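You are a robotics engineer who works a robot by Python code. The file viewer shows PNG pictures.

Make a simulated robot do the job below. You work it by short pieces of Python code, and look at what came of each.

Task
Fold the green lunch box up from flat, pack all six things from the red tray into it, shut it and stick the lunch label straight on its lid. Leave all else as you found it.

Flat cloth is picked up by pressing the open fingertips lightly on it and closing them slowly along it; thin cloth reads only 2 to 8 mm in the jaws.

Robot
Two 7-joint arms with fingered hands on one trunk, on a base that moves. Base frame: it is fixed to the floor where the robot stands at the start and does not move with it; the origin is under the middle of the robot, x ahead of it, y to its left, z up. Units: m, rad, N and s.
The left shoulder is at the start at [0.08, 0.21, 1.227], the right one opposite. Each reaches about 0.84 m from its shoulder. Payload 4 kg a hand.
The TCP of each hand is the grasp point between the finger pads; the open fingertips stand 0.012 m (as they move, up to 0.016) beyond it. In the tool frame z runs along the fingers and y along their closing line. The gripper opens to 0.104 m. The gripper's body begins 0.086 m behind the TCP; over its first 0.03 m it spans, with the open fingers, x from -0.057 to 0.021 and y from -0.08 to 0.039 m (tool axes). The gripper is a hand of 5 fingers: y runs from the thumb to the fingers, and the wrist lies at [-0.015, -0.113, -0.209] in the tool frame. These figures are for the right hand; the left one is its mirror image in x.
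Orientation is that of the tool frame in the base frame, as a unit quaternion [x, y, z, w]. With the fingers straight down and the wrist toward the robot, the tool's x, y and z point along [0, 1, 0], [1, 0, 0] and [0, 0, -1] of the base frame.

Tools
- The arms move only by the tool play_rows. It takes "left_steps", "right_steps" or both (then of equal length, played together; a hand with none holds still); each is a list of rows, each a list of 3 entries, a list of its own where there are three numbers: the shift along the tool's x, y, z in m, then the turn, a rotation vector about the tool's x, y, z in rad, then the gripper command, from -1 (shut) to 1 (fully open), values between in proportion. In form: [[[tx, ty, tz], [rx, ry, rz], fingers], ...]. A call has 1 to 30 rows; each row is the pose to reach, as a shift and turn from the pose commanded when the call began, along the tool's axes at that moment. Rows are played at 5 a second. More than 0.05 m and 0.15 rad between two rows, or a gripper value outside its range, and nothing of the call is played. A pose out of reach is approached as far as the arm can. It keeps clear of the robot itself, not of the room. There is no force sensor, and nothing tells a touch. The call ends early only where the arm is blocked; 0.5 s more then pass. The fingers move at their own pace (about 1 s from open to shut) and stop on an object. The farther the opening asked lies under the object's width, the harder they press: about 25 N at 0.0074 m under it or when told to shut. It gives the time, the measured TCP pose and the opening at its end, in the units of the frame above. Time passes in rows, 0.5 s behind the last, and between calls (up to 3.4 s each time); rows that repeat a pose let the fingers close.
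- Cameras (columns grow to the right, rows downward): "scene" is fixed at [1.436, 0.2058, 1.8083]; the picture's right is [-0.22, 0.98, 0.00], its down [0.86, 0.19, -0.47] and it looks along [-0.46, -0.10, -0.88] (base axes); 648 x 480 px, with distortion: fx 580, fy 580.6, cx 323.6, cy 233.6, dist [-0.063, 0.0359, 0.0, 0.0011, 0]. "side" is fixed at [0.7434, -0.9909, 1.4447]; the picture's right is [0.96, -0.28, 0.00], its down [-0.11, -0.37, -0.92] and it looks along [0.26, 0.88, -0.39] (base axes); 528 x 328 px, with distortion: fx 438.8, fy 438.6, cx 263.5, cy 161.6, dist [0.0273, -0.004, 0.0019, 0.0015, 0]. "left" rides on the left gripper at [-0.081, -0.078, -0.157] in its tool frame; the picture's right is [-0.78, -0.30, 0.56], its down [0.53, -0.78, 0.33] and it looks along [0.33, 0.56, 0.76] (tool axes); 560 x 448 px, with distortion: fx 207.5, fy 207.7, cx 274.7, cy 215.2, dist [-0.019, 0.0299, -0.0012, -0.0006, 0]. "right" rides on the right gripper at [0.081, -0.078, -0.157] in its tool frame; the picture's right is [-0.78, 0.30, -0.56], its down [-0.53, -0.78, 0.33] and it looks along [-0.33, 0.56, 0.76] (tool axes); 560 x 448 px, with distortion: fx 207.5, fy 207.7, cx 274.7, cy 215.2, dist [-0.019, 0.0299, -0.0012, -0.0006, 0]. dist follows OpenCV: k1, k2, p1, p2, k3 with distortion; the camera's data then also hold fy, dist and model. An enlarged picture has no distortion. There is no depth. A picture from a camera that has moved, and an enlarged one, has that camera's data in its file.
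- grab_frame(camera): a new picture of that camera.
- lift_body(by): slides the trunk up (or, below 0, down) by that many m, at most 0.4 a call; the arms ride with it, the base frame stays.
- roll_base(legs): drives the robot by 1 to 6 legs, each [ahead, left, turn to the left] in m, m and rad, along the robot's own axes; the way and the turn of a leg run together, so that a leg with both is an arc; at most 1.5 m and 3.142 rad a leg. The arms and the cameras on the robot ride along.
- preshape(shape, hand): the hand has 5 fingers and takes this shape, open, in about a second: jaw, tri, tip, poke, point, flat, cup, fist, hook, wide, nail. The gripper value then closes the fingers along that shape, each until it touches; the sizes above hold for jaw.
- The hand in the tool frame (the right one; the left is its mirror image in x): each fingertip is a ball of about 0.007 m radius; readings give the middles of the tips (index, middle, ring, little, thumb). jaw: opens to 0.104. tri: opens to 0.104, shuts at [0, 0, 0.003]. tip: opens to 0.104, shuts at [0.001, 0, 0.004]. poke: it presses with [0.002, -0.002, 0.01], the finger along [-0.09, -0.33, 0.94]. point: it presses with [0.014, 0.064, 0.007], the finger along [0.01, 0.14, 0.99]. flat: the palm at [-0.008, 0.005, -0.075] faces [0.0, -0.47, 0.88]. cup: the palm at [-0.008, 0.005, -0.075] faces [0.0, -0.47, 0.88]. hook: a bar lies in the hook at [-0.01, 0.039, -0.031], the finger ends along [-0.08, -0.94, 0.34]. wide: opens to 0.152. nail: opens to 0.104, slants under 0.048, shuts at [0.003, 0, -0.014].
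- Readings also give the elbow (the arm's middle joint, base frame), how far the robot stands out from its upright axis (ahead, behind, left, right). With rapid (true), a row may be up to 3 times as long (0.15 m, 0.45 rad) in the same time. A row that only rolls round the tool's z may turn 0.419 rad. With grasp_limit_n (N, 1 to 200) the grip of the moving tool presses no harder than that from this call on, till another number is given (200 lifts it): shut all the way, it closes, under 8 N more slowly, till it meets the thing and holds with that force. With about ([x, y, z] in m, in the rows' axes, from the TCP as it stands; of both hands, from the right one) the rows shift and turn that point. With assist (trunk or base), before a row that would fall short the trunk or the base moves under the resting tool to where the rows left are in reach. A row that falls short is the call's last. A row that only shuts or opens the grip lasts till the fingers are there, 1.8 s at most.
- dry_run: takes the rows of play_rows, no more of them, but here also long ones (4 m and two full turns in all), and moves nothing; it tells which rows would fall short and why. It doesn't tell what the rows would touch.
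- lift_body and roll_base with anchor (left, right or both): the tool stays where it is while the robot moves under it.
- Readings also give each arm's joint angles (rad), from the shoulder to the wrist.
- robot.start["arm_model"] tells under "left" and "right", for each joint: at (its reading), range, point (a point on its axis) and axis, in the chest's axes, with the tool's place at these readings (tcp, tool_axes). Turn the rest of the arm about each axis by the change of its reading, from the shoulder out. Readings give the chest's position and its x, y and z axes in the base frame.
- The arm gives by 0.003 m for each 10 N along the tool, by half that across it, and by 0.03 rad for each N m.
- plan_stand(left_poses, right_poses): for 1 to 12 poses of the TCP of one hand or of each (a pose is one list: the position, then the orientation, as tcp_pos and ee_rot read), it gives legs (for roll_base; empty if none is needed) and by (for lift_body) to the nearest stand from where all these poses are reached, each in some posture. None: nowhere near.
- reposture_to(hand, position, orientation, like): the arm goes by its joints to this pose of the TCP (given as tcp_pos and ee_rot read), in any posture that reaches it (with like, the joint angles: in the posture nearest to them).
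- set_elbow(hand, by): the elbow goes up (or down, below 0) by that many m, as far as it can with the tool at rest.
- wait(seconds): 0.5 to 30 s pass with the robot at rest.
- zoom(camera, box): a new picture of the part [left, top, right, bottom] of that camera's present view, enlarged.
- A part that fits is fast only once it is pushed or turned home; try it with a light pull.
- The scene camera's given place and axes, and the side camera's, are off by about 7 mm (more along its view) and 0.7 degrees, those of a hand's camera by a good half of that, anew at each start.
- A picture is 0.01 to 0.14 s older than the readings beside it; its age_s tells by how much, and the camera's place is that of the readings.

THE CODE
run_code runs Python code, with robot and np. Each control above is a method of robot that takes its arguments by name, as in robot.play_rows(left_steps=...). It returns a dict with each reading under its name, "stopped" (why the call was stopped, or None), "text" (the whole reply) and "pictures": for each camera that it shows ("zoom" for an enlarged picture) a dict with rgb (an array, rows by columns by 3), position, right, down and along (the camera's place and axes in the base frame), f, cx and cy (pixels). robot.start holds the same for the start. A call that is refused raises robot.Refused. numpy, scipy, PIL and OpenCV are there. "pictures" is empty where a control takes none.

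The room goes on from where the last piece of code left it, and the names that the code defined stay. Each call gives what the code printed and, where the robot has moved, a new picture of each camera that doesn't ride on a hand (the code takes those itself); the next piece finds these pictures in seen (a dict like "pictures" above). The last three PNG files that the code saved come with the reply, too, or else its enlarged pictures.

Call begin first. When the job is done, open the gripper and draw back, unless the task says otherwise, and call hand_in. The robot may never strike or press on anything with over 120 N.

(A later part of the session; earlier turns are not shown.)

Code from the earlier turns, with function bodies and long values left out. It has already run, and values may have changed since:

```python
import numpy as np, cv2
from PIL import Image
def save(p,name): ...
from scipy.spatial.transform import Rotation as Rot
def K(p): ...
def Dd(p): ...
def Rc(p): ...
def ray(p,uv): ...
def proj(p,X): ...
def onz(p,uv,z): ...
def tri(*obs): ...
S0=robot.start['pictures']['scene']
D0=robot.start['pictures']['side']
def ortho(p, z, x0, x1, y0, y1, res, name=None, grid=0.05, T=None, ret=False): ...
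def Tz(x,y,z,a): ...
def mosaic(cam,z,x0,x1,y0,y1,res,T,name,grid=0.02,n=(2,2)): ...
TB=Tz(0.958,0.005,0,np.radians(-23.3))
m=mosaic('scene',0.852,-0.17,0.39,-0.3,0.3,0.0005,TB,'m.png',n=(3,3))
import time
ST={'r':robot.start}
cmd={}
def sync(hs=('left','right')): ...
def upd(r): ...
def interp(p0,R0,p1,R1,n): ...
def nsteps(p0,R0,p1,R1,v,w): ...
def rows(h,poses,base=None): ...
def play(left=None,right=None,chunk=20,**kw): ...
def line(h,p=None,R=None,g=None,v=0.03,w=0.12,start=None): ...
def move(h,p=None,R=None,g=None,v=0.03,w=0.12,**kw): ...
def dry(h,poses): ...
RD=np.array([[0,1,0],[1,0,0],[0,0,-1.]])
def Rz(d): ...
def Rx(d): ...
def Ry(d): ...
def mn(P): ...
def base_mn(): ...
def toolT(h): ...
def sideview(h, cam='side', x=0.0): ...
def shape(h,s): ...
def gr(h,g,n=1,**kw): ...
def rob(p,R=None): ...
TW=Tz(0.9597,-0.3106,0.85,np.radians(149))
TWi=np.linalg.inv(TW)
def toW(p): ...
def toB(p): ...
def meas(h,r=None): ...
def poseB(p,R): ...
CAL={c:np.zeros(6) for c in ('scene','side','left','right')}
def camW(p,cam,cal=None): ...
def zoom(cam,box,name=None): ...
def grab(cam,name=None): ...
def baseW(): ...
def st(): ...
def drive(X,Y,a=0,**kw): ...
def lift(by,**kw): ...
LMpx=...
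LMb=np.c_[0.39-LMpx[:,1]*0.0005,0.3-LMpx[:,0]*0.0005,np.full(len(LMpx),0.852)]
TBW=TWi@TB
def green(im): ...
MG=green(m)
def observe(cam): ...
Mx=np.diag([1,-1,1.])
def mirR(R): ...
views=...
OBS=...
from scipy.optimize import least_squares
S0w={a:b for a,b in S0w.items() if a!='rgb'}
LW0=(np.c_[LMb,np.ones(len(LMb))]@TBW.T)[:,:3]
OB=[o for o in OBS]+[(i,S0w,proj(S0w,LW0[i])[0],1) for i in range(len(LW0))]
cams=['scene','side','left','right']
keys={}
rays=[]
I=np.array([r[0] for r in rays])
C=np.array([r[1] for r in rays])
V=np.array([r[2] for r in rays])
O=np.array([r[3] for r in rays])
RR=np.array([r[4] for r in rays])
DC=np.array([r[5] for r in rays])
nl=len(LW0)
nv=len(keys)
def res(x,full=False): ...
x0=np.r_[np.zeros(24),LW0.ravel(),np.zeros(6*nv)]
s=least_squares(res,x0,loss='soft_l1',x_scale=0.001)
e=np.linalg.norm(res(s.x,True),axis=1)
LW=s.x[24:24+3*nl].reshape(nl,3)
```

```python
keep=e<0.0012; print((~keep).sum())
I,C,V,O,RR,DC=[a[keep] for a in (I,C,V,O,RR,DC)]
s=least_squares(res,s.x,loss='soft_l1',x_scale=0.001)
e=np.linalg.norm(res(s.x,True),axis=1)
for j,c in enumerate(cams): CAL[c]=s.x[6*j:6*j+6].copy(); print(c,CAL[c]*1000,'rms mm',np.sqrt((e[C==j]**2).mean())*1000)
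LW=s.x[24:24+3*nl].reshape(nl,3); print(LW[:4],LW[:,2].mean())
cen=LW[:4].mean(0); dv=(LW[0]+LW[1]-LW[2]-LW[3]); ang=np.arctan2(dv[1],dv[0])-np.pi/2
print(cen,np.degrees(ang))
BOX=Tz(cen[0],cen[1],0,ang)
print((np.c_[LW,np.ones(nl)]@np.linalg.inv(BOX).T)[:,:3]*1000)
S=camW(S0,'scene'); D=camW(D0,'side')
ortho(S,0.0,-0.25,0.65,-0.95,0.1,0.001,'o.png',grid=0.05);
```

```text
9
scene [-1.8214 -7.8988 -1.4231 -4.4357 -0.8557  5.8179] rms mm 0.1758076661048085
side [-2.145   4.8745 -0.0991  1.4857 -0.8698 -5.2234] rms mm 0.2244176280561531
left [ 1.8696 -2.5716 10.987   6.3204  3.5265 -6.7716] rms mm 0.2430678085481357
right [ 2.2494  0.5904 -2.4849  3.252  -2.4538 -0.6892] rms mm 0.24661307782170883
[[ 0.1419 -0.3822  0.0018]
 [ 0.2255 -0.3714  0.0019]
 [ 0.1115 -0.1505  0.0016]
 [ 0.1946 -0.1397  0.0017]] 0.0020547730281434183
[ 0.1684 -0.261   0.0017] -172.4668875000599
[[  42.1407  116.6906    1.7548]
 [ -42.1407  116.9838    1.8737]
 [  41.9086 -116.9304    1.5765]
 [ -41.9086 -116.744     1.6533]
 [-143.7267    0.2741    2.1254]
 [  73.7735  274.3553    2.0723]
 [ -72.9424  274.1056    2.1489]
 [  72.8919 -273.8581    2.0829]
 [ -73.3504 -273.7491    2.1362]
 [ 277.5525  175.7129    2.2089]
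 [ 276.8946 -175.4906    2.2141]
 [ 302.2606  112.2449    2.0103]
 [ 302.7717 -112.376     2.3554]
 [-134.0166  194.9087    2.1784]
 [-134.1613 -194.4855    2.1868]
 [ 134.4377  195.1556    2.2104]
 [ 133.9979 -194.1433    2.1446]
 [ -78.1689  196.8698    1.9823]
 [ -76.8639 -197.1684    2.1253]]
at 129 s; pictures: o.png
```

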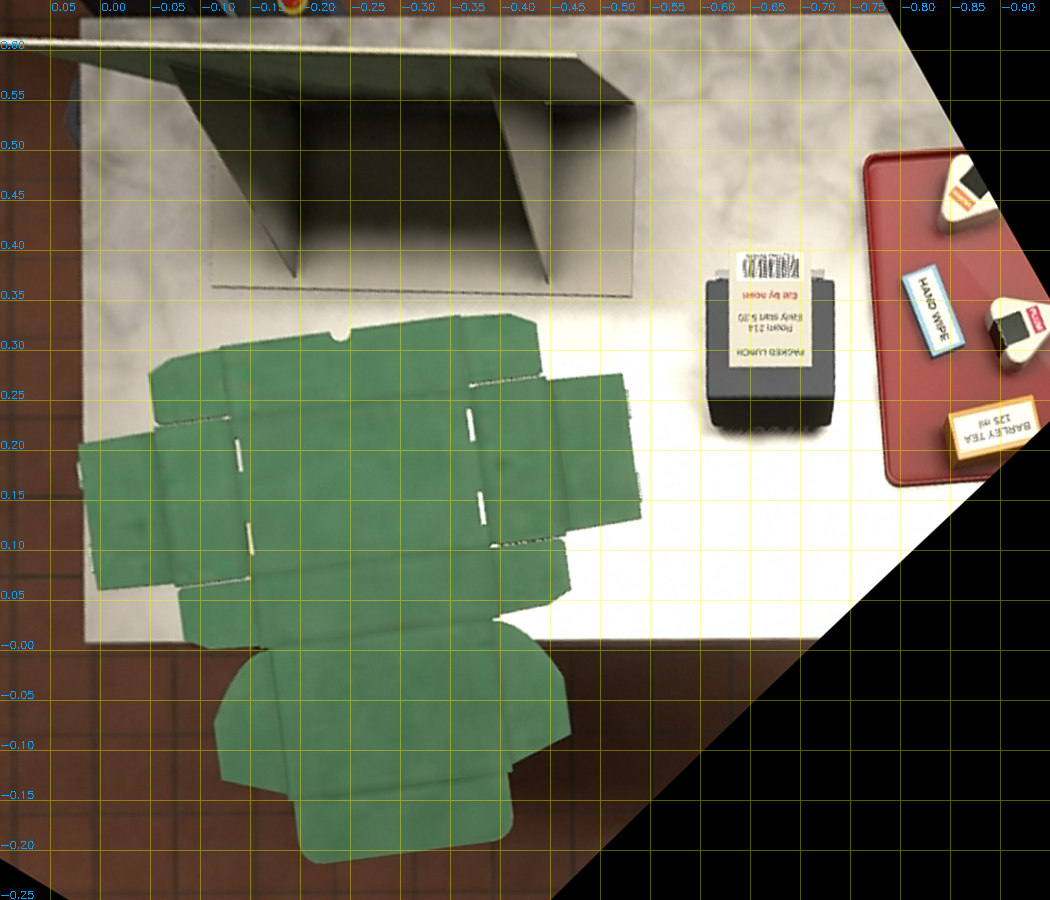

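```python
def HT(R=np.eye(3),t=(0,0,0)):
    T=np.eye(4);T[:3,:3]=R;T[:3,3]=t;return T
def ap(T,P): P=np.array(P,float); return P@T[:3,:3].T+T[:3,3]
# each panel: parent, hinge point in parent's frame, outward direction (deg, parent's frame), outline (a=outward,b=along hinge) mm
def sym(pts): return pts+[(a,-b) for a,b in pts[::-1]]
ear=[(0,-34),(0,36),(52,33),(75,21),(75,-29),(71,-33.5)]
dust=[(0,-76),(0,71),(64,49),(64,-8),(55,-27),(42,-46),(32,-58),(21,-68),(10,-74)]
def fl(p): return [(a,-b) for a,b in p]
PAN={'base':(None,None,None,[(79,122.4),(-79,122.4),(-79,-122.4),(79,-122.4)]),
 'F':('base',(-79,0),180,sym([(0,120),(73,120),(73,11),(63,5)])),'B':('base',(79,0),0,sym([(0,120),(72.7,120)])),
 'FP':('F',(36.5,-120),-90,ear),'FN':('F',(36.5,120),90,fl(ear)),'BP':('B',(36.5,120),90,fl(ear)),'BN':('B',(36.5,-120),-90,ear),
 'OP':('base',(0,122.4),90,sym([(0,79),(8,80.3),(74.5,80.3)])),'ON':('base',(0,-122.4),-90,sym([(0,79),(8,80.3),(74.5,80.3)])),
 'SP':('OP',(74.5,0),0,sym([(0,76),(6.2,76)])),'SN':('ON',(74.5,0),0,sym([(0,76),(6.2,76)])),
 'IP':('SP',(6.2,0),0,sym([(0,76),(71,73.2),(71,57),(74,55),(74,29),(71,27)])),'IN':('SN',(6.2,0),0,sym([(0,76),(71,73.2),(71,57),(74,55),(74,29),(71,27)])),
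 'L':('B',(72.7,0),0,sym([(0,112.3),(154,112.3)])),'DP':('L',(77,112.3),90,fl(dust)),'DN':('L',(77,-112.3),-90,dust),
 'T':('L',(154,0),0,sym([(0,107.7),(45,107.7),(55,105),(62,99),(67,87)]))}
BX={'x':cen[0],'y':cen[1],'a':np.degrees(ang)%360,'z':0.0,'rx':0.,'ry':0.}; BX.update({k:0. for k in PAN if k!='base'})
def frames(b):
    F={'base':HT(Rz(b['a'])@Ry(b['ry'])@Rx(b['rx']),(b['x'],b['y'],0.001+b['z']))}
    for k,(par,h,d,_) in PAN.items():
        if par: F[k]=F[par]@HT(Rz(d)@Ry(-b[k]),(h[0]/1000,h[1]/1000,0))
    return F
def outline(b):
    F=frames(b); return {k:ap(F[k],np.c_[np.array(PAN[k][3])/1000,np.zeros(len(PAN[k][3]))]) for k in PAN}
def pt(k,a,b_,c=0,b=None): return ap(frames(b or BX)[k],np.array([a,b_,c])/1000)
def overlay(p,name=None,b=None,pts=None,gam=0.8,sc=1,keys=None):
    im=(255*(p['rgb']/255.)**gam).astype(np.uint8)
    if sc!=1: im=cv2.resize(im,None,fx=sc,fy=sc,interpolation=cv2.INTER_CUBIC)
    im=np.ascontiguousarray(im)
    if b is not False:
      for k,P in outline(b or BX).items():
        if keys and k not in keys: continue
        Q=np.vstack([np.linspace(P[i],P[(i+1)%len(P)],6) for i in range(len(P))])
        d=(Q-p['position']); 
        if ((d@p['along'])/np.linalg.norm(d,axis=1)).min()<0.3: continue
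        uv=(proj(p,Q)+0.5)*sc-0.5; cv2.polylines(im,[(np.clip(uv,-5000,5000)*16).astype(np.int32)],True,(255,0,255),1,cv2.LINE_AA,4)
    if pts is not None:
        for u in (proj(p,pts)+0.5)*sc-0.5: cv2.circle(im,(int(round(u[0])),int(round(u[1]))),3,(255,255,0),1,cv2.LINE_AA)
    if name: Image.fromarray(im).save(name)
    return im
def zat(cam,P,r,name=None):
    p=grab(cam); H,W=p['rgb'].shape[:2]; P=np.array(P,float); uv=proj(p,P)[0]; s=r*p['f']/((P-p['position'])@p['along'])
    s=min(s,H/2-1); sx=s*W/H; c=np.clip(uv,[sx,s],[W-sx,H-s])
    return zoom(cam,[c[0]-sx,c[1]-s,c[0]+sx,c[1]+s],name)
def tips(h):
    p,R=meas(h); return np.array(ST['r'][h+'_fingertips'])@R.T+p
AM=robot.start['arm_model']
def fk(h,q):
    a=AM[h]; T=np.eye(4); J=[]
    for i in range(7):
        P=np.array(a['point'][i]); ax=np.array(a['axis'][i]); ax=ax/np.linalg.norm(ax); J.append(ap(T,P))
        R=Rot.from_rotvec(ax*(q[i]-a['at'][i])).as_matrix(); T=T@HT(R,P-R@P)
    U,_,Vt=np.linalg.svd(np.array(a['tool_axes']).T)
    return T@HT(U@Vt,a['tcp']),np.array(J)
def chestT():
    r=ST['r']; return TWi@HT(np.array(r['chest axes']).T,r['chest position'])
for h in ('left','right'):
    T_,J=fk(h,ST['r'][h+'_joint angles']); print((chestT()@T_)[:3,3]-meas(h)[0], ap(chestT(),J))
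play(left=line('left',[0.05,-0.1,0.25],Rz(-100)@Ry(-20)@RD),right=line('right',[0.0,-0.55,0.25],Rz(30)@RD)); st()
pl=grab('left'); overlay(pl,'l.png',sc=1.5)
overlay(zat('scene',[0.1,-0.27,0],0.27),'s.png',sc=1.5,pts=tips('right'));
```

```text
[-0.0015 -0.0001  0.0004] [[-0.404  -0.068   0.6469]
 [-0.404  -0.068   0.5769]
 [-0.3963 -0.0536  0.4885]
 [-0.3982 -0.0211  0.2801]
 [-0.3025 -0.0169  0.3009]
 [-0.0991 -0.0015  0.3033]
 [-0.0472 -0.0205  0.2604]]
[-0.001   0.0007  0.0007] [[-0.4016 -0.4879  0.6472]
 [-0.4015 -0.488   0.5772]
 [-0.3949 -0.4971  0.4878]
 [-0.3989 -0.5166  0.2779]
 [-0.3036 -0.524   0.2998]
 [-0.1006 -0.5438  0.3038]
 [-0.0485 -0.5251  0.2608]]
t 133.6 base [-0.4858 -0.279   0.4847] chest z 0.577
left [ 0.0517 -0.0974  0.2504] err [1.7 2.6 0.4] rot 0.004 open 0.1012 q [ 0.59  1.02 -0.93  0.74  1.73 -1.7  -1.71] elb [-0.21  0.09  0.41]
right [ 0.0001 -0.5489  0.2499] err [ 0.1  1.1 -0.1] rot 0.003 open 0.0958 q [ 1.03  0.46 -0.8   1.75  0.73 -1.51 -0.54] elb [-0.35 -0.6   0.3 ]
at 134 s; pictures: scene, side, l.png, s.png
```

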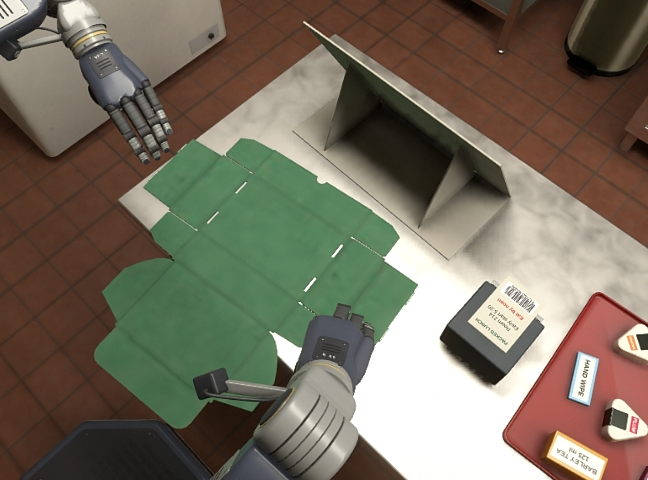

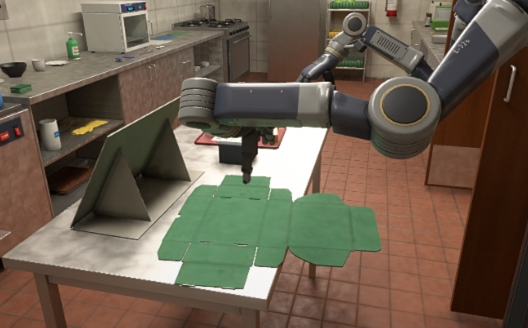

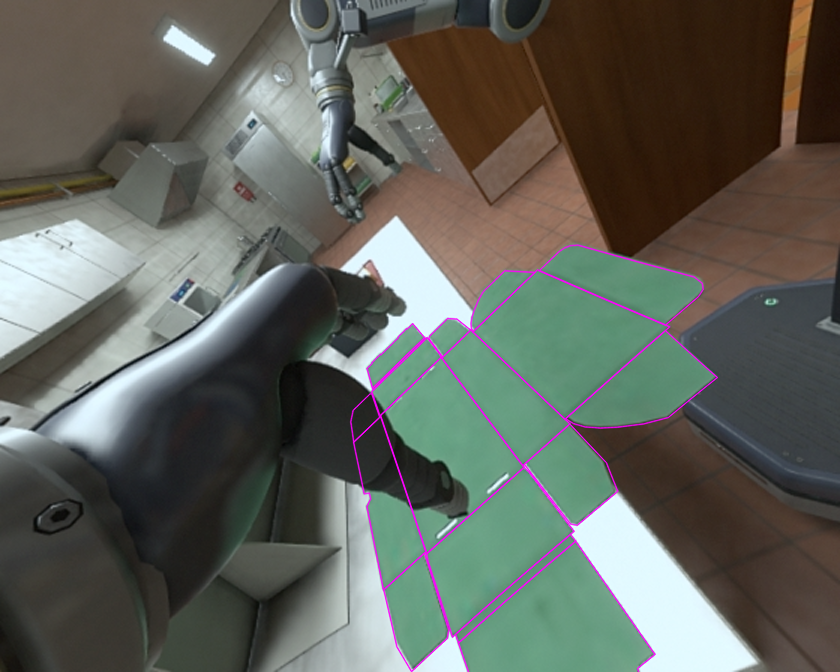

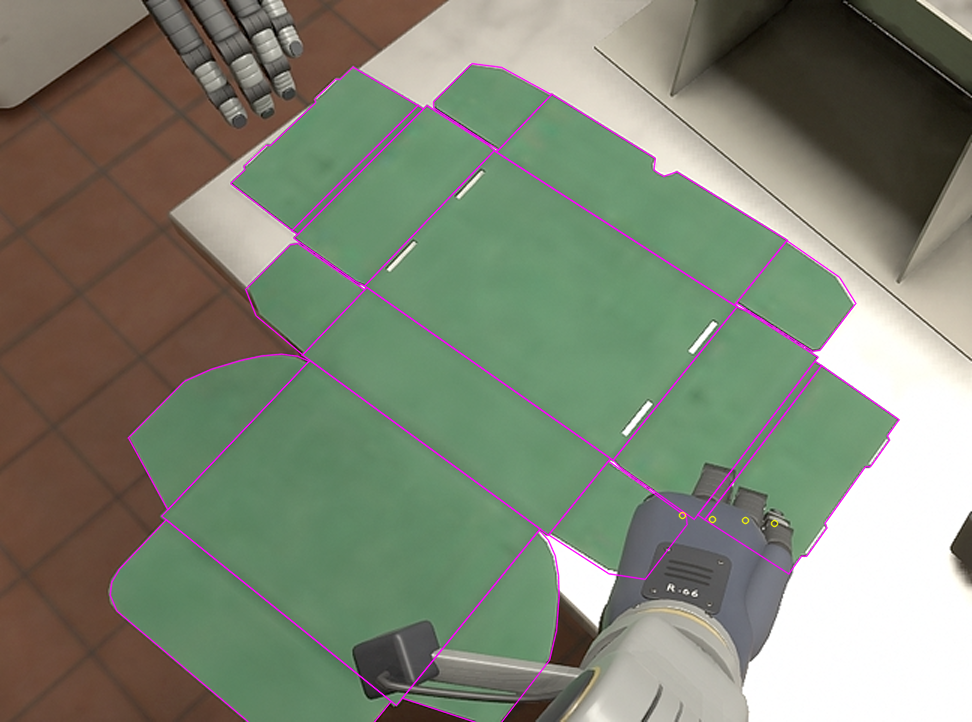

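```python
def bx(**k): b=dict(BX); b.update(k); return b
CL=(-68,-30);CR=(70,105)
def path_slide(t):
    a=187.53+t*(270-187.53); s=min(1,t/0.62); s=np.sin(s*np.pi/2)
    return bx(x=0.1684+(0.062-0.1684)*s,y=-0.261+0.05*t,a=a)
for t in np.linspace(0,1,11):
    b=path_slide(t); O_=np.vstack(list(outline(b).values()))
    print(round(t,1),O_.max(0)[:2],O_.min(0)[:2],pt('base',*CL,b=b)[:2],pt('base',*CR,b=b)[:2])
RL=Rz(-40)@RD; RR_=Rz(40)@RD
play(left=line('left',[0.08,-0.08,0.25],RL),right=line('right',[0.05,-0.5,0.25],RR_))
shape('left','poke');shape('right','poke')
drive(-0.40,-0.26,0); lift(-0.09); st()
print(ST['r']['left_fingertips'],ST['r']['right_fingertips'])
```

```text
0.0 [0.3382 0.0209] [-0.2125 -0.5429] [ 0.2319 -0.2223] [ 0.1128 -0.3743]
0.1 [0.3314 0.0277] [-0.2406 -0.5397] [ 0.199  -0.2086] [ 0.1029 -0.3761]
0.2 [0.3224 0.0292] [-0.2594 -0.5312] [ 0.1667 -0.1959] [ 0.0956 -0.3754]
0.3 [0.3146 0.0248] [-0.2687 -0.5433] [ 0.1366 -0.1843] [ 0.092  -0.3722]
0.4 [0.3118 0.0149] [-0.2657 -0.5554] [ 0.1103 -0.174 ] [ 0.0931 -0.3663]
0.5 [ 0.3213 -0.0003] [-0.2499 -0.5778] [ 0.0891 -0.1651] [ 0.0997 -0.3579]
0.6 [ 0.3319 -0.0103] [-0.2369 -0.5933] [ 0.074  -0.1576] [ 0.1121 -0.3469]
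0.7 [ 0.3416 -0.0191] [-0.2176 -0.6014] [ 0.0632 -0.1517] [ 0.1281 -0.3335]
0.8 [ 0.3456 -0.0298] [-0.2216 -0.6031] [ 0.0525 -0.1473] [ 0.1428 -0.3179]
0.9 [ 0.3441 -0.0444] [-0.2201 -0.5973] [ 0.0421 -0.1444] [ 0.1559 -0.3003]
1.0 [ 0.3391 -0.059 ] [-0.2151 -0.5837] [ 0.032 -0.143] [ 0.167 -0.281]
base [-0.3962 -0.2622  0.0836] [0.625, 0.27, 0.465, 0.401]
t 145.7 base [-0.3965 -0.2622  0.0836] chest z 0.488
left [ 0.1689 -0.0645  0.1627] err [0. 0. 0.] rot 0.0 open 0.0 q [ 0.84  0.88 -1.14  1.43  1.04 -1.2  -0.39] elb [-0.18  0.13  0.29]
right [ 0.1343 -0.4848  0.1619] err [0. 0. 0.] rot 0.0 open 0.0001 q [ 0.81  0.63 -0.8   1.55  0.83 -1.43 -0.56] elb [-0.21 -0.6   0.24]
[[-0.0025, -0.0005, 0.0023], [0.009, -0.0036, -0.047], [0.0251, -0.0066, -0.0549], [0.0376, -0.0074, -0.0622], [-0.0052, -0.0029, -0.0409]] [[0.0017, -0.0004, 0.0028], [-0.0072, -0.0045, -0.0466], [-0.0256, -0.0065, -0.0551], [-0.0366, -0.0067, -0.0619], [0.0064, -0.0026, -0.0408]]
at 146 s; pictures: scene, side
```

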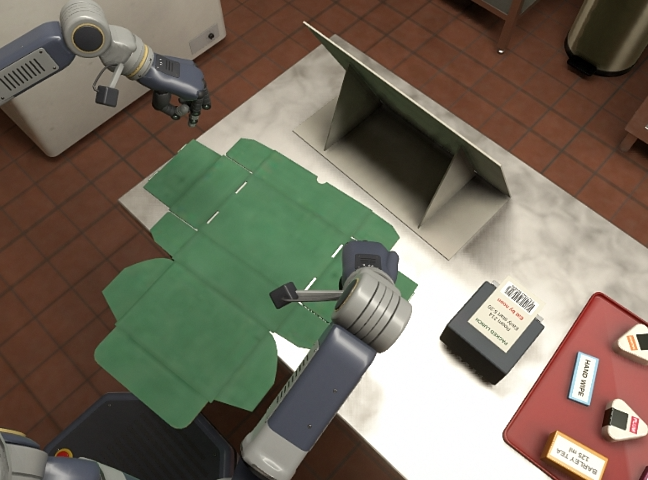

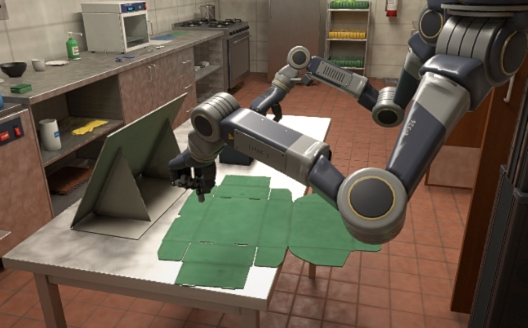

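```python
b0=path_slide(0)
pL=pt('base',*CL,b=b0);pR=pt('base',*CR,b=b0)
play(left=line('left',[pL[0],pL[1],0.10],RL),right=line('right',[pR[0],pR[1],0.10],RR_)); sync()
play(left=line('left',[pL[0],pL[1],0.025],RL,v=0.02),right=line('right',[pR[0],pR[1],0.025],RR_,v=0.02)); st(); sync()
for z in (0.016,0.013,0.011,0.009,0.007):
    play(left=line('left',[pL[0],pL[1],z]),right=line('right',[pR[0],pR[1],z]))
    print(z,[(np.round((meas(h)[0]-cmd[h][0])*1000,1),np.round(tips(h)[0]*1000,1)) for h in ('left','right')])
st()
overlay(grab('left'),'l.png',sc=1.5,pts=tips('right'));overlay(grab('right'),'r.png',sc=1.5,pts=tips('left'));
```

```text
t 149.6 base [-0.3965 -0.2622  0.0836] chest z 0.486
left [ 0.2313 -0.2211  0.0243] err [-0.5  1.2 -0.7] rot 0.008 open 0.0 q [ 0.23  0.87 -1.12  0.8   0.97 -0.72 -0.31] elb [-0.1   0.02  0.28]
right [ 0.1132 -0.3726  0.0249] err [ 0.4  1.6 -0.1] rot 0.008 open 0.0001 q [ 0.65  0.35 -0.93  1.41  0.57 -1.04 -0.52] elb [-0.26 -0.54  0.2 ]
0.016 [(array([ 0.4, -1.5,  0.6]), array([ 230.3, -225.4,   14.3])), (array([-0. , -0.7,  0.2]), array([ 111.4, -374. ,   13.4]))]
0.013 [(array([ 0.2, -1.2,  1.1]), array([ 230.1, -225.2,   11.8])), (array([-0.2, -0.7,  0.4]), array([ 111.9, -373.3,   10.6]))]
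0.011 [(array([ 0.4, -1.4,  2.9]), array([ 230.3, -225.3,   11.6])), (array([ 0.6, -0.8,  3. ]), array([ 112.1, -374.3,   11.3]))]
0.009 [(array([ 0.4, -2.4,  4.5]), array([ 230.8, -225.8,   10.6])), (array([ 2.2, -0.3,  3.9]), array([ 112.2, -372.7,   11.2]))]
0.007 [(array([ 1.8, -3. ,  6.2]), array([ 230.4, -226.4,   11.4])), (array([3.5, 0.1, 6.3]), array([ 112.4, -373.8,   12.1]))]
t 152.9 base [-0.3965 -0.2622  0.0836] chest z 0.486
left [ 0.2337 -0.2253  0.0132] err [ 1.8 -3.   6.2] rot 0.007 open 0.0 q [ 0.19  0.86 -1.1   0.73  1.   -0.68 -0.36] elb [-0.1   0.01  0.28]
right [ 0.1162 -0.3742  0.0133] err [3.5 0.1 6.3] rot 0.01 open 0.0001 q [ 0.66  0.35 -0.95  1.37  0.6  -0.98 -0.54] elb [-0.26 -0.54  0.2 ]
at 153 s; pictures: scene, side, l.png, r.png
```

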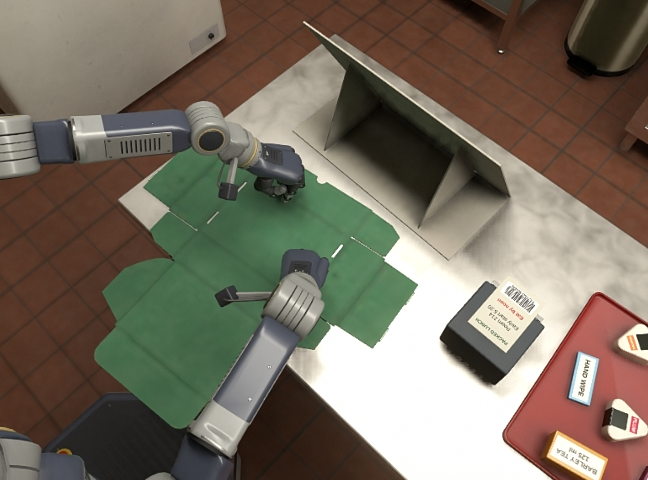

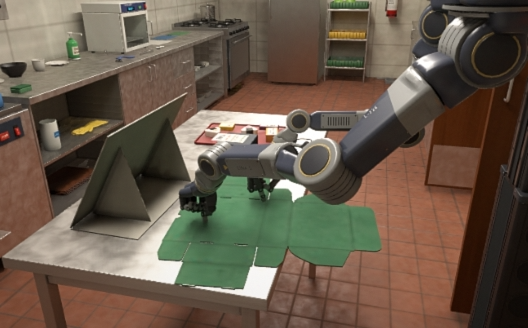

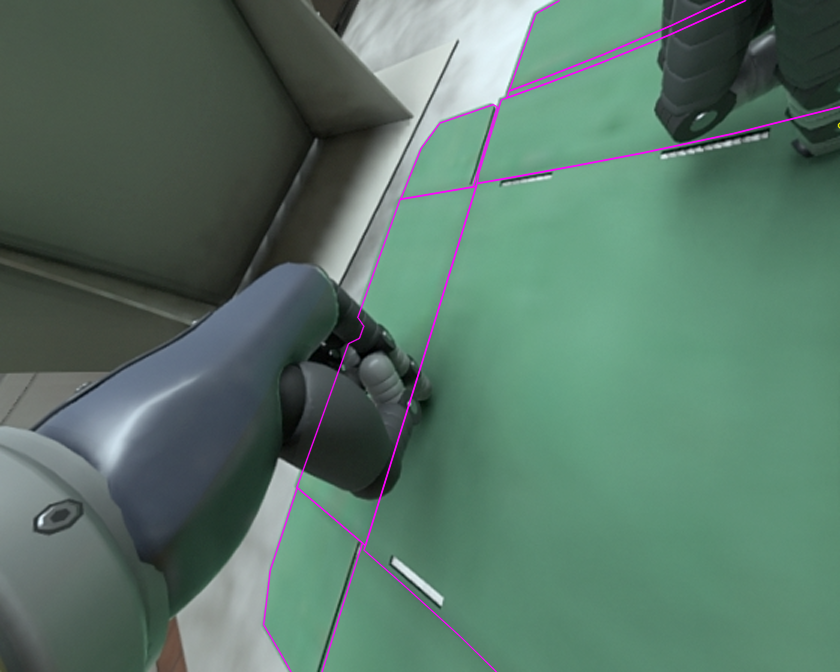

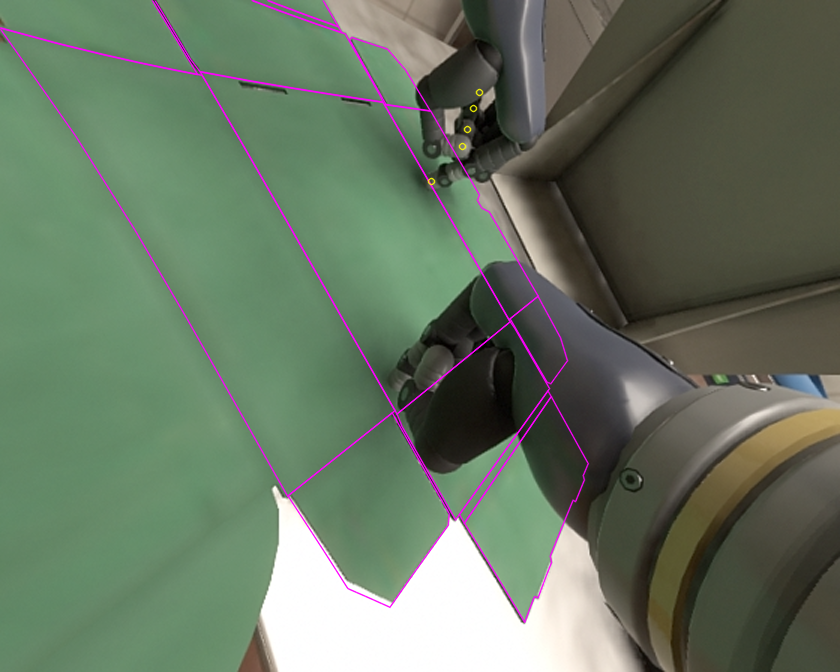

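```python
def slide(t0,t1,n,z=0.0105):
    L=[];R=[]
    for t in np.linspace(t0,t1,n+1)[1:]:
        b=path_slide(t); a=pt('base',*CL,b=b);c=pt('base',*CR,b=b); a[2]=z;c[2]=z
        L.append((a,RL));R.append((c,RR_))
    return play(left=L,right=R)
slide(0,0,1); slide(0,0.35,16); st()
BX=path_slide(0.35)
overlay(zat('scene',[0.1,-0.27,0],0.3),'s.png',sc=1.3);
```

```text
t 157.3 base [-0.3965 -0.2622  0.0836] chest z 0.488
left [ 0.1228 -0.1802  0.0126] err [-0.1 -1.2  2.1] rot 0.009 open 0.0 q [ 0.7   0.54 -1.3   1.33  0.65 -0.86 -0.23] elb [-0.22  0.06  0.23]
right [ 0.0909 -0.3709  0.0124] err [-1.  -1.4  1.9] rot 0.004 open 0.0001 q [ 0.72  0.26 -0.96  1.45  0.53 -1.02 -0.56] elb [-0.28 -0.53  0.2 ]
at 157 s; pictures: scene, side, s.png
```

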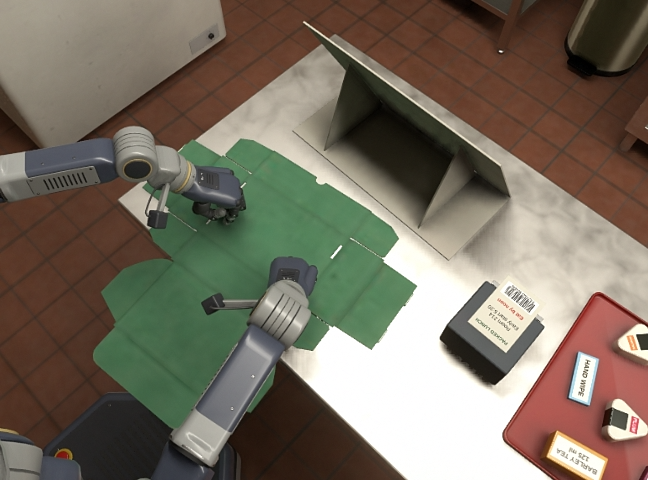

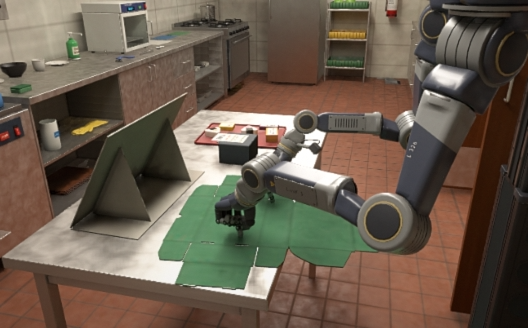

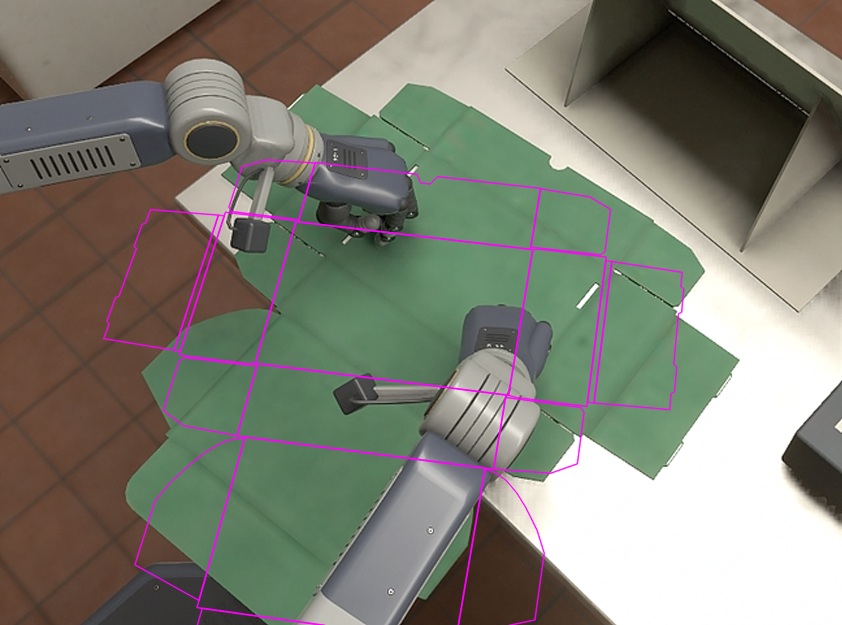

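```python
from scipy.optimize import minimize
BX=path_slide(0)
def masks(p):
    f=p['rgb'].astype(np.float32)+1; r,g,b=f[...,0],f[...,1],f[...,2]
    G=(((g-r)/(g+r)>0.09)&((g-b)/(g+b)>0.03)&(g>25))
    bg=((f.min(-1)>175)&~G)|((r-g)/(r+g)>0.13)
    return G,bg
def sil(p,b,ss=1):
    H,W=p['rgb'].shape[:2]; im=np.zeros((H,W),np.uint8)
    for k,P in outline(b).items():
        Q=np.vstack([np.linspace(P[i],P[(i+1)%len(P)],3,endpoint=False) for i in range(len(P))]); d=Q-p['position']
        if ((d@p['along'])/np.linalg.norm(d,axis=1)).min()<0.25: continue
        cv2.fillPoly(im,[(np.clip(proj(p,Q),-4000,4000)*16).astype(np.int32)],255,cv2.LINE_8,4)
    return im>0
STEP=lambda k: 0.004 if k in('x','y','z') else (2. if k in('a','rx','ry') else 6.)
def silfit(pics,keys,b=None,it=400,sc=1):
    b=dict(b or BX); M=[masks(p) for p in pics]; s=np.array([STEP(k) for k in keys])*sc; x0=np.array([b[k] for k in keys])
    def cost(x):
        c=dict(b); c.update(zip(keys,x0+x*s)); t=0
        for p,(G,bg) in zip(pics,M):
            S_=sil(p,c); t+=(G&~S_).sum()+(bg&S_).sum()+0.1*(S_&~G).sum()
        return t
    x=np.zeros(len(keys))
    for rep,k in enumerate((3,1)):
        r=minimize(cost,x,method='Nelder-Mead',options=dict(initial_simplex=np.vstack([x,x+k*np.eye(len(keys))]),maxfev=it,xatol=0.03,fatol=1)); x=r.x
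    b.update(zip(keys,map(float,x0+x*s))); print('sil',{k:round(b[k],4 if k in 'xyz' else 1) for k in keys},'cost',round(r.fun)); return b
def up(dz,hs=('left','right'),v=0.02): return play(**{h:line(h,cmd[h][0]+[0,0,dz],v=v) for h in hs})
up(0.08); sync()
play(left=line('left',[0.08,-0.02,0.2],Rz(-20)@RD),right=line('right',[0.08,-0.5,0.2],Rz(20)@RD))
shape('left','wide');shape('right','wide'); upd(robot.wait(seconds=0.6)); sync()
print(ST['r']['left_fingertips'],ST['r']['right_fingertips'])
ps=zat('scene',[0.1,-0.27,0],0.3);pd=zat('side',[0.1,-0.27,0],0.2)
t=time.time();BX=silfit([ps,pd],['x','y','a']);print(time.time()-t)
overlay(ps,'s.png',sc=1.3);
```

```text
[[-0.0062, 0.0822, -0.0134], [0.0106, 0.0831, -0.0133], [0.0277, 0.0846, -0.0167], [0.0453, 0.0783, -0.0379], [0.0001, -0.0839, -0.0153]] [[0.005, 0.0821, -0.0144], [-0.0105, 0.0827, -0.013], [-0.0271, 0.0845, -0.0168], [-0.0462, 0.0788, -0.0369], [-0.0002, -0.0841, -0.0148]]
sil {'x': 0.1663, 'y': -0.2607, 'a': 187.4} cost 4633
2.089790105819702
at 163 s; pictures: scene, side, s.png
```

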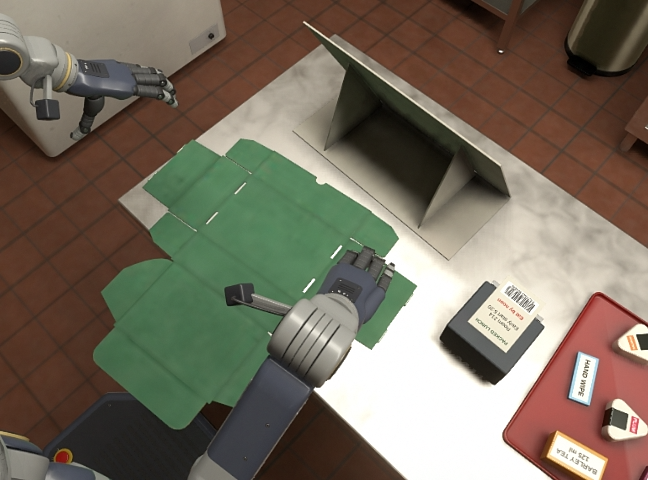

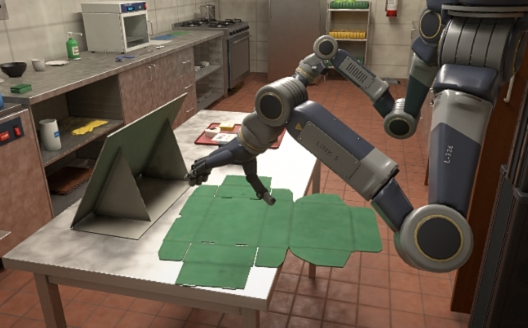

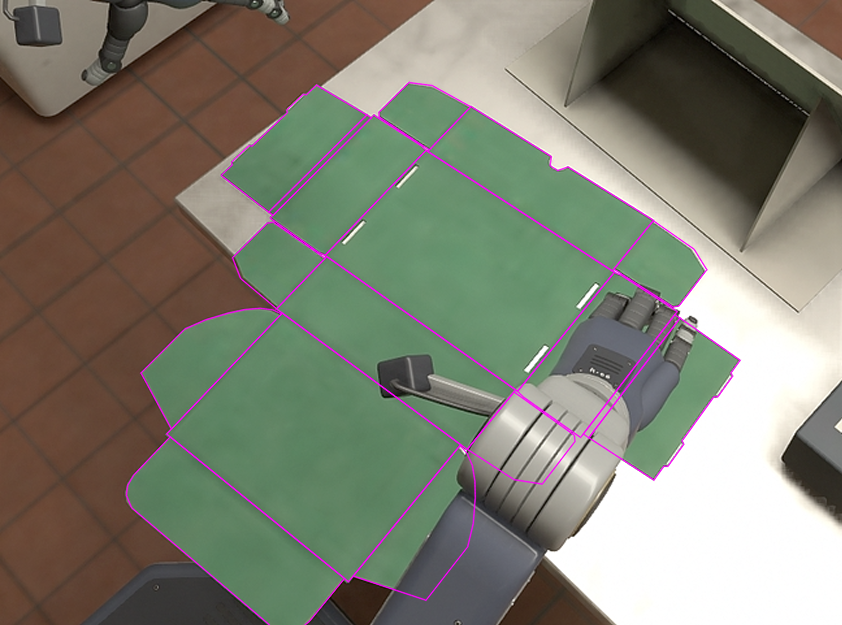

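```python
B0=dict(BX)
def path_slide(t):
    a=B0['a']+t*(270-B0['a']); s=min(1,t/0.62); s=np.sin(s*np.pi/2)
    return bx(x=B0['x']+(0.062-B0['x'])*s,y=B0['y']+0.05*t,a=a)
def holdpose(b,z):
    p=pt('base',15,50,b=b); p[2]=z; return p,Rz(b['a']+90)@RD
move('right',[0.0,-0.62,0.22],Rz(10)@RD)
p,R=holdpose(BX,0.08); move('left',p,R); sync()
move('left',holdpose(BX,0.006)[0],R,v=0.015); sync(['left'])
for z in (0.0,-0.003,-0.006,-0.009,-0.012):
    move('left',holdpose(BX,z)[0],R); print(z,np.round((meas('left')[0]-cmd['left'][0])*1000,1),np.round(tips('left')[:,2]*1000,1),np.round(np.array(ST['r']['left_fingertips'])[:,2]*1000,1))
st()
```

```text
0.0 [-0.8 -1.5  2.1] [15.8 15.6 18.9 40.  17.1] [-13.4 -13.3 -16.7 -37.9 -15.3]
-0.003 [-0.8 -2.4  0.4] [11.1 10.9 14.2 35.3 12.4] [-13.4 -13.3 -16.7 -37.9 -15.3]
-0.006 [-1.4 -1.8  2.1] [10.3 11.  13.4 34.5 10.6] [-13.4 -14.2 -16.7 -37.9 -15.3]
-0.009 [ 2.2 -0.8  4.3] [ 9.6 10.4 12.8 33.9  9.7] [-13.4 -14.2 -16.7 -37.9 -15.3]
-0.012 [ 2.1 -1.2  6.9] [ 9.5  9.8 12.8 33.8  9.7] [-13.4 -13.7 -16.7 -37.9 -16.1]
t 172.5 base [-0.3965 -0.2622  0.0836] chest z 0.488
left [ 0.1599 -0.3134 -0.0051] err [ 2.1 -1.2  6.9] rot 0.015 open 0.1516 q [-0.05  0.89 -0.98  0.51  1.43 -0.92 -1.28] elb [-0.09 -0.05  0.29]
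right [-0.0023 -0.62    0.2221] err [-2.5 -0.1  1.8] rot 0.003 open 0.1514 q [ 1.24  0.41 -0.6   2.04  0.69 -1.79 -0.44] elb [-0.3  -0.57  0.2 ]
at 173 s; pictures: scene, side
```

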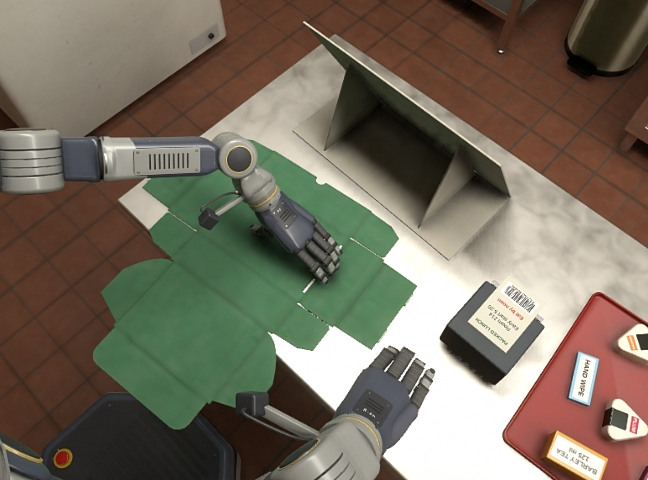

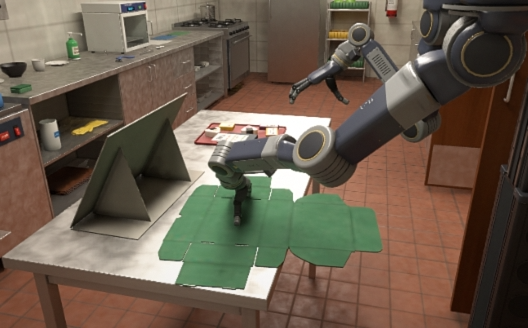

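```python
def slide(t0,t1,n,z=-0.008):
    return play(left=[holdpose(path_slide(t),z) for t in np.linspace(t0,t1,n+1)[1:]])
slide(0,0,1); slide(0,0.3,14); st()
ps=zat('scene',[0.1,-0.27,0],0.33);pd=zat('side',[0.1,-0.27,0],0.22)
b=path_slide(0.3);print(b['x'],b['y'],b['a'])
BX=silfit([ps,pd],['x','y','a'],b,sc=3)
overlay(ps,'s.png',sc=1.3);
```

```text
t 176.4 base [-0.3965 -0.2622  0.0836] chest z 0.487
left [ 0.1079 -0.2984 -0.0043] err [-0.5 -2.3  3.7] rot 0.013 open 0.1508 q [ 0.3   0.64 -1.22  1.1   0.87 -0.78 -0.41] elb [-0.15  0.02  0.24]
right [-0.0019 -0.6203  0.222 ] err [-2.1 -0.4  1.7] rot 0.0 open 0.1514 q [ 1.24  0.41 -0.6   2.04  0.69 -1.79 -0.44] elb [-0.3  -0.57  0.2 ]
0.09444052025467507 -0.24570297142953096 212.1782891283248
sil {'x': 0.1648, 'y': -0.259, 'a': 187.6} cost 4122
at 176 s; pictures: scene, side, s.png
```

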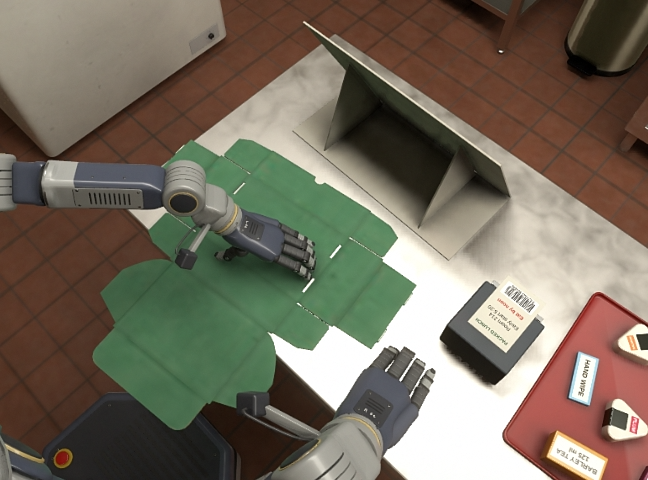

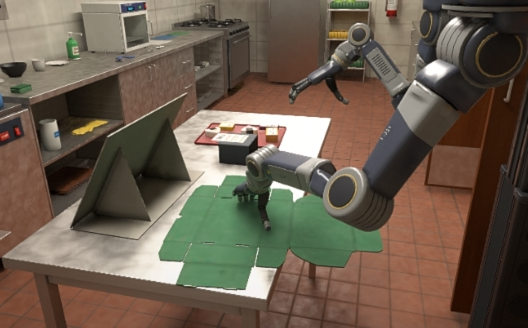

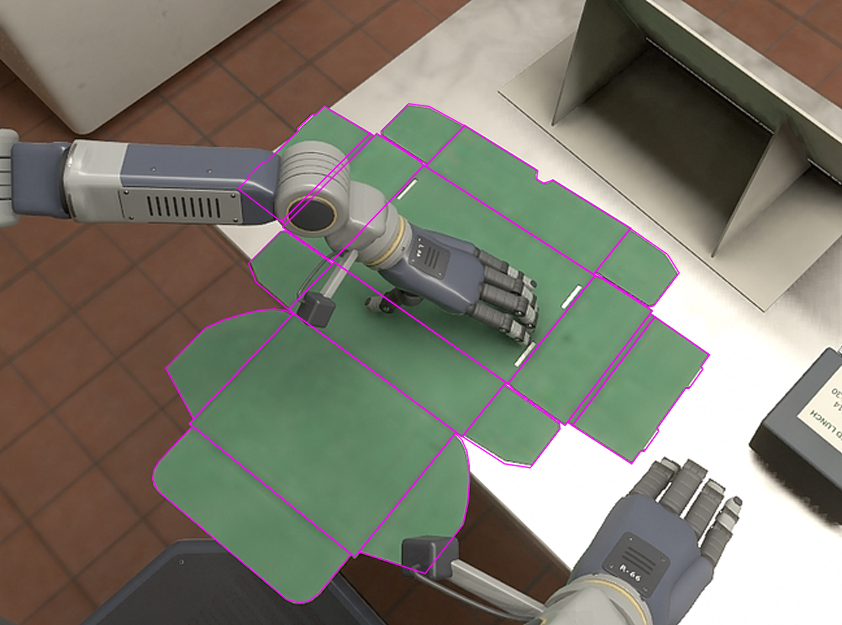

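```python
up(0.10,('left',)); sync()
move('left',[0.12,-0.08,0.22],Rz(-70)@RD)
move('right',[-0.05,-0.64,0.25],Rz(30)@RD)
shape('left','flat');shape('right','flat'); lift(-0.10)
print(ST['r']['left_fingertips'],ST['r']['right_fingertips'])
def Rh(yaw=0,pitch=0,roll=0): return Rz(yaw)@Ry(-pitch)@Rx(roll)@RD
def at(tip,P,R): return (np.array(P,float)-R@np.array(tip),R)
def via(h,ps,v=0.03,w=0.12):
    out=[];s=cmd[h]
    for q in ps:
        out+=line(h,q[0],q[1],q[2] if len(q)>2 else None,v,w,start=s); s=q
    return out
FT=np.array(ST['r']['right_fingertips'][1])
def arcB(th,r,v=20,off=9):
    b=bx(B=th); return pt('B',r,v,-off,b=b)
way=[at(FT,[-0.10,-0.62,0.08],Rh(40,65)),at(FT,[-0.10,-0.58,-0.04],Rh(40,65)),at(FT,arcB(0,112)-[0,0,0.03],Rh(40,65)),at(FT,arcB(30,105),Rh(40,55)),at(FT,arcB(60,95),Rh(35,40)),at(FT,arcB(90,90),Rh(30,30)),at(FT,arcB(120,90),Rh(30,15))]
print([w[0] for w in way]); print(dry('right',way)); st()
```

```text
[[-0.0119, 0.0966, -0.025], [0.0112, 0.1062, -0.0194], [0.0326, 0.0973, -0.0242], [0.0537, 0.0712, -0.0326], [-0.0401, 0.0566, -0.047]] [[0.0114, 0.0961, -0.0251], [-0.0109, 0.1064, -0.0204], [-0.0334, 0.0971, -0.0235], [-0.055, 0.0735, -0.0327], [0.0398, 0.057, -0.0468]]
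[array([-0.1273, -0.6287, -0.0251]), array([-0.1273, -0.5887, -0.1451]), array([-0.0492, -0.3127, -0.1431]), array([-0.0464, -0.322 , -0.0532]), array([-0.0279, -0.3269, -0.0052]), array([ 0.0038, -0.322 ,  0.0201]), array([ 0.0362, -0.3237,  0.0362])]
right hand would fall short: row 1, 2, 3 (row 1: joint 1, 6 at its end (1 is at the shoulder); short by 0.064 m and 0.384 rad; another posture of the arm reaches the last pose; with assist the robot looks for a place from which the rows are in reach)
right fingertips at the last pose, as now bent (base frame): [[1.009, -0.026, 0.934], [0.998, -0.003, 0.932], [1.008, 0.019, 0.934], [1.034, 0.04, 0.936], [1.051, -0.055, 0.946]]
t 185.5 base [-0.3965 -0.2622  0.0836] chest z 0.387
left [ 0.119  -0.0825  0.122 ] err [0. 0. 0.] rot 0.0 open 0.0961 q [ 0.83  0.98 -1.05  1.48  1.35 -1.49 -0.79] elb [-0.16  0.14  0.21]
right [-0.0494 -0.6409  0.1499] err [0. 0. 0.] rot 0.0 open 0.0959 q [ 1.44  0.57 -0.62  1.98  1.09 -1.97 -0.7 ] elb [-0.31 -0.62  0.13]
at 185 s; pictures: scene, side
```

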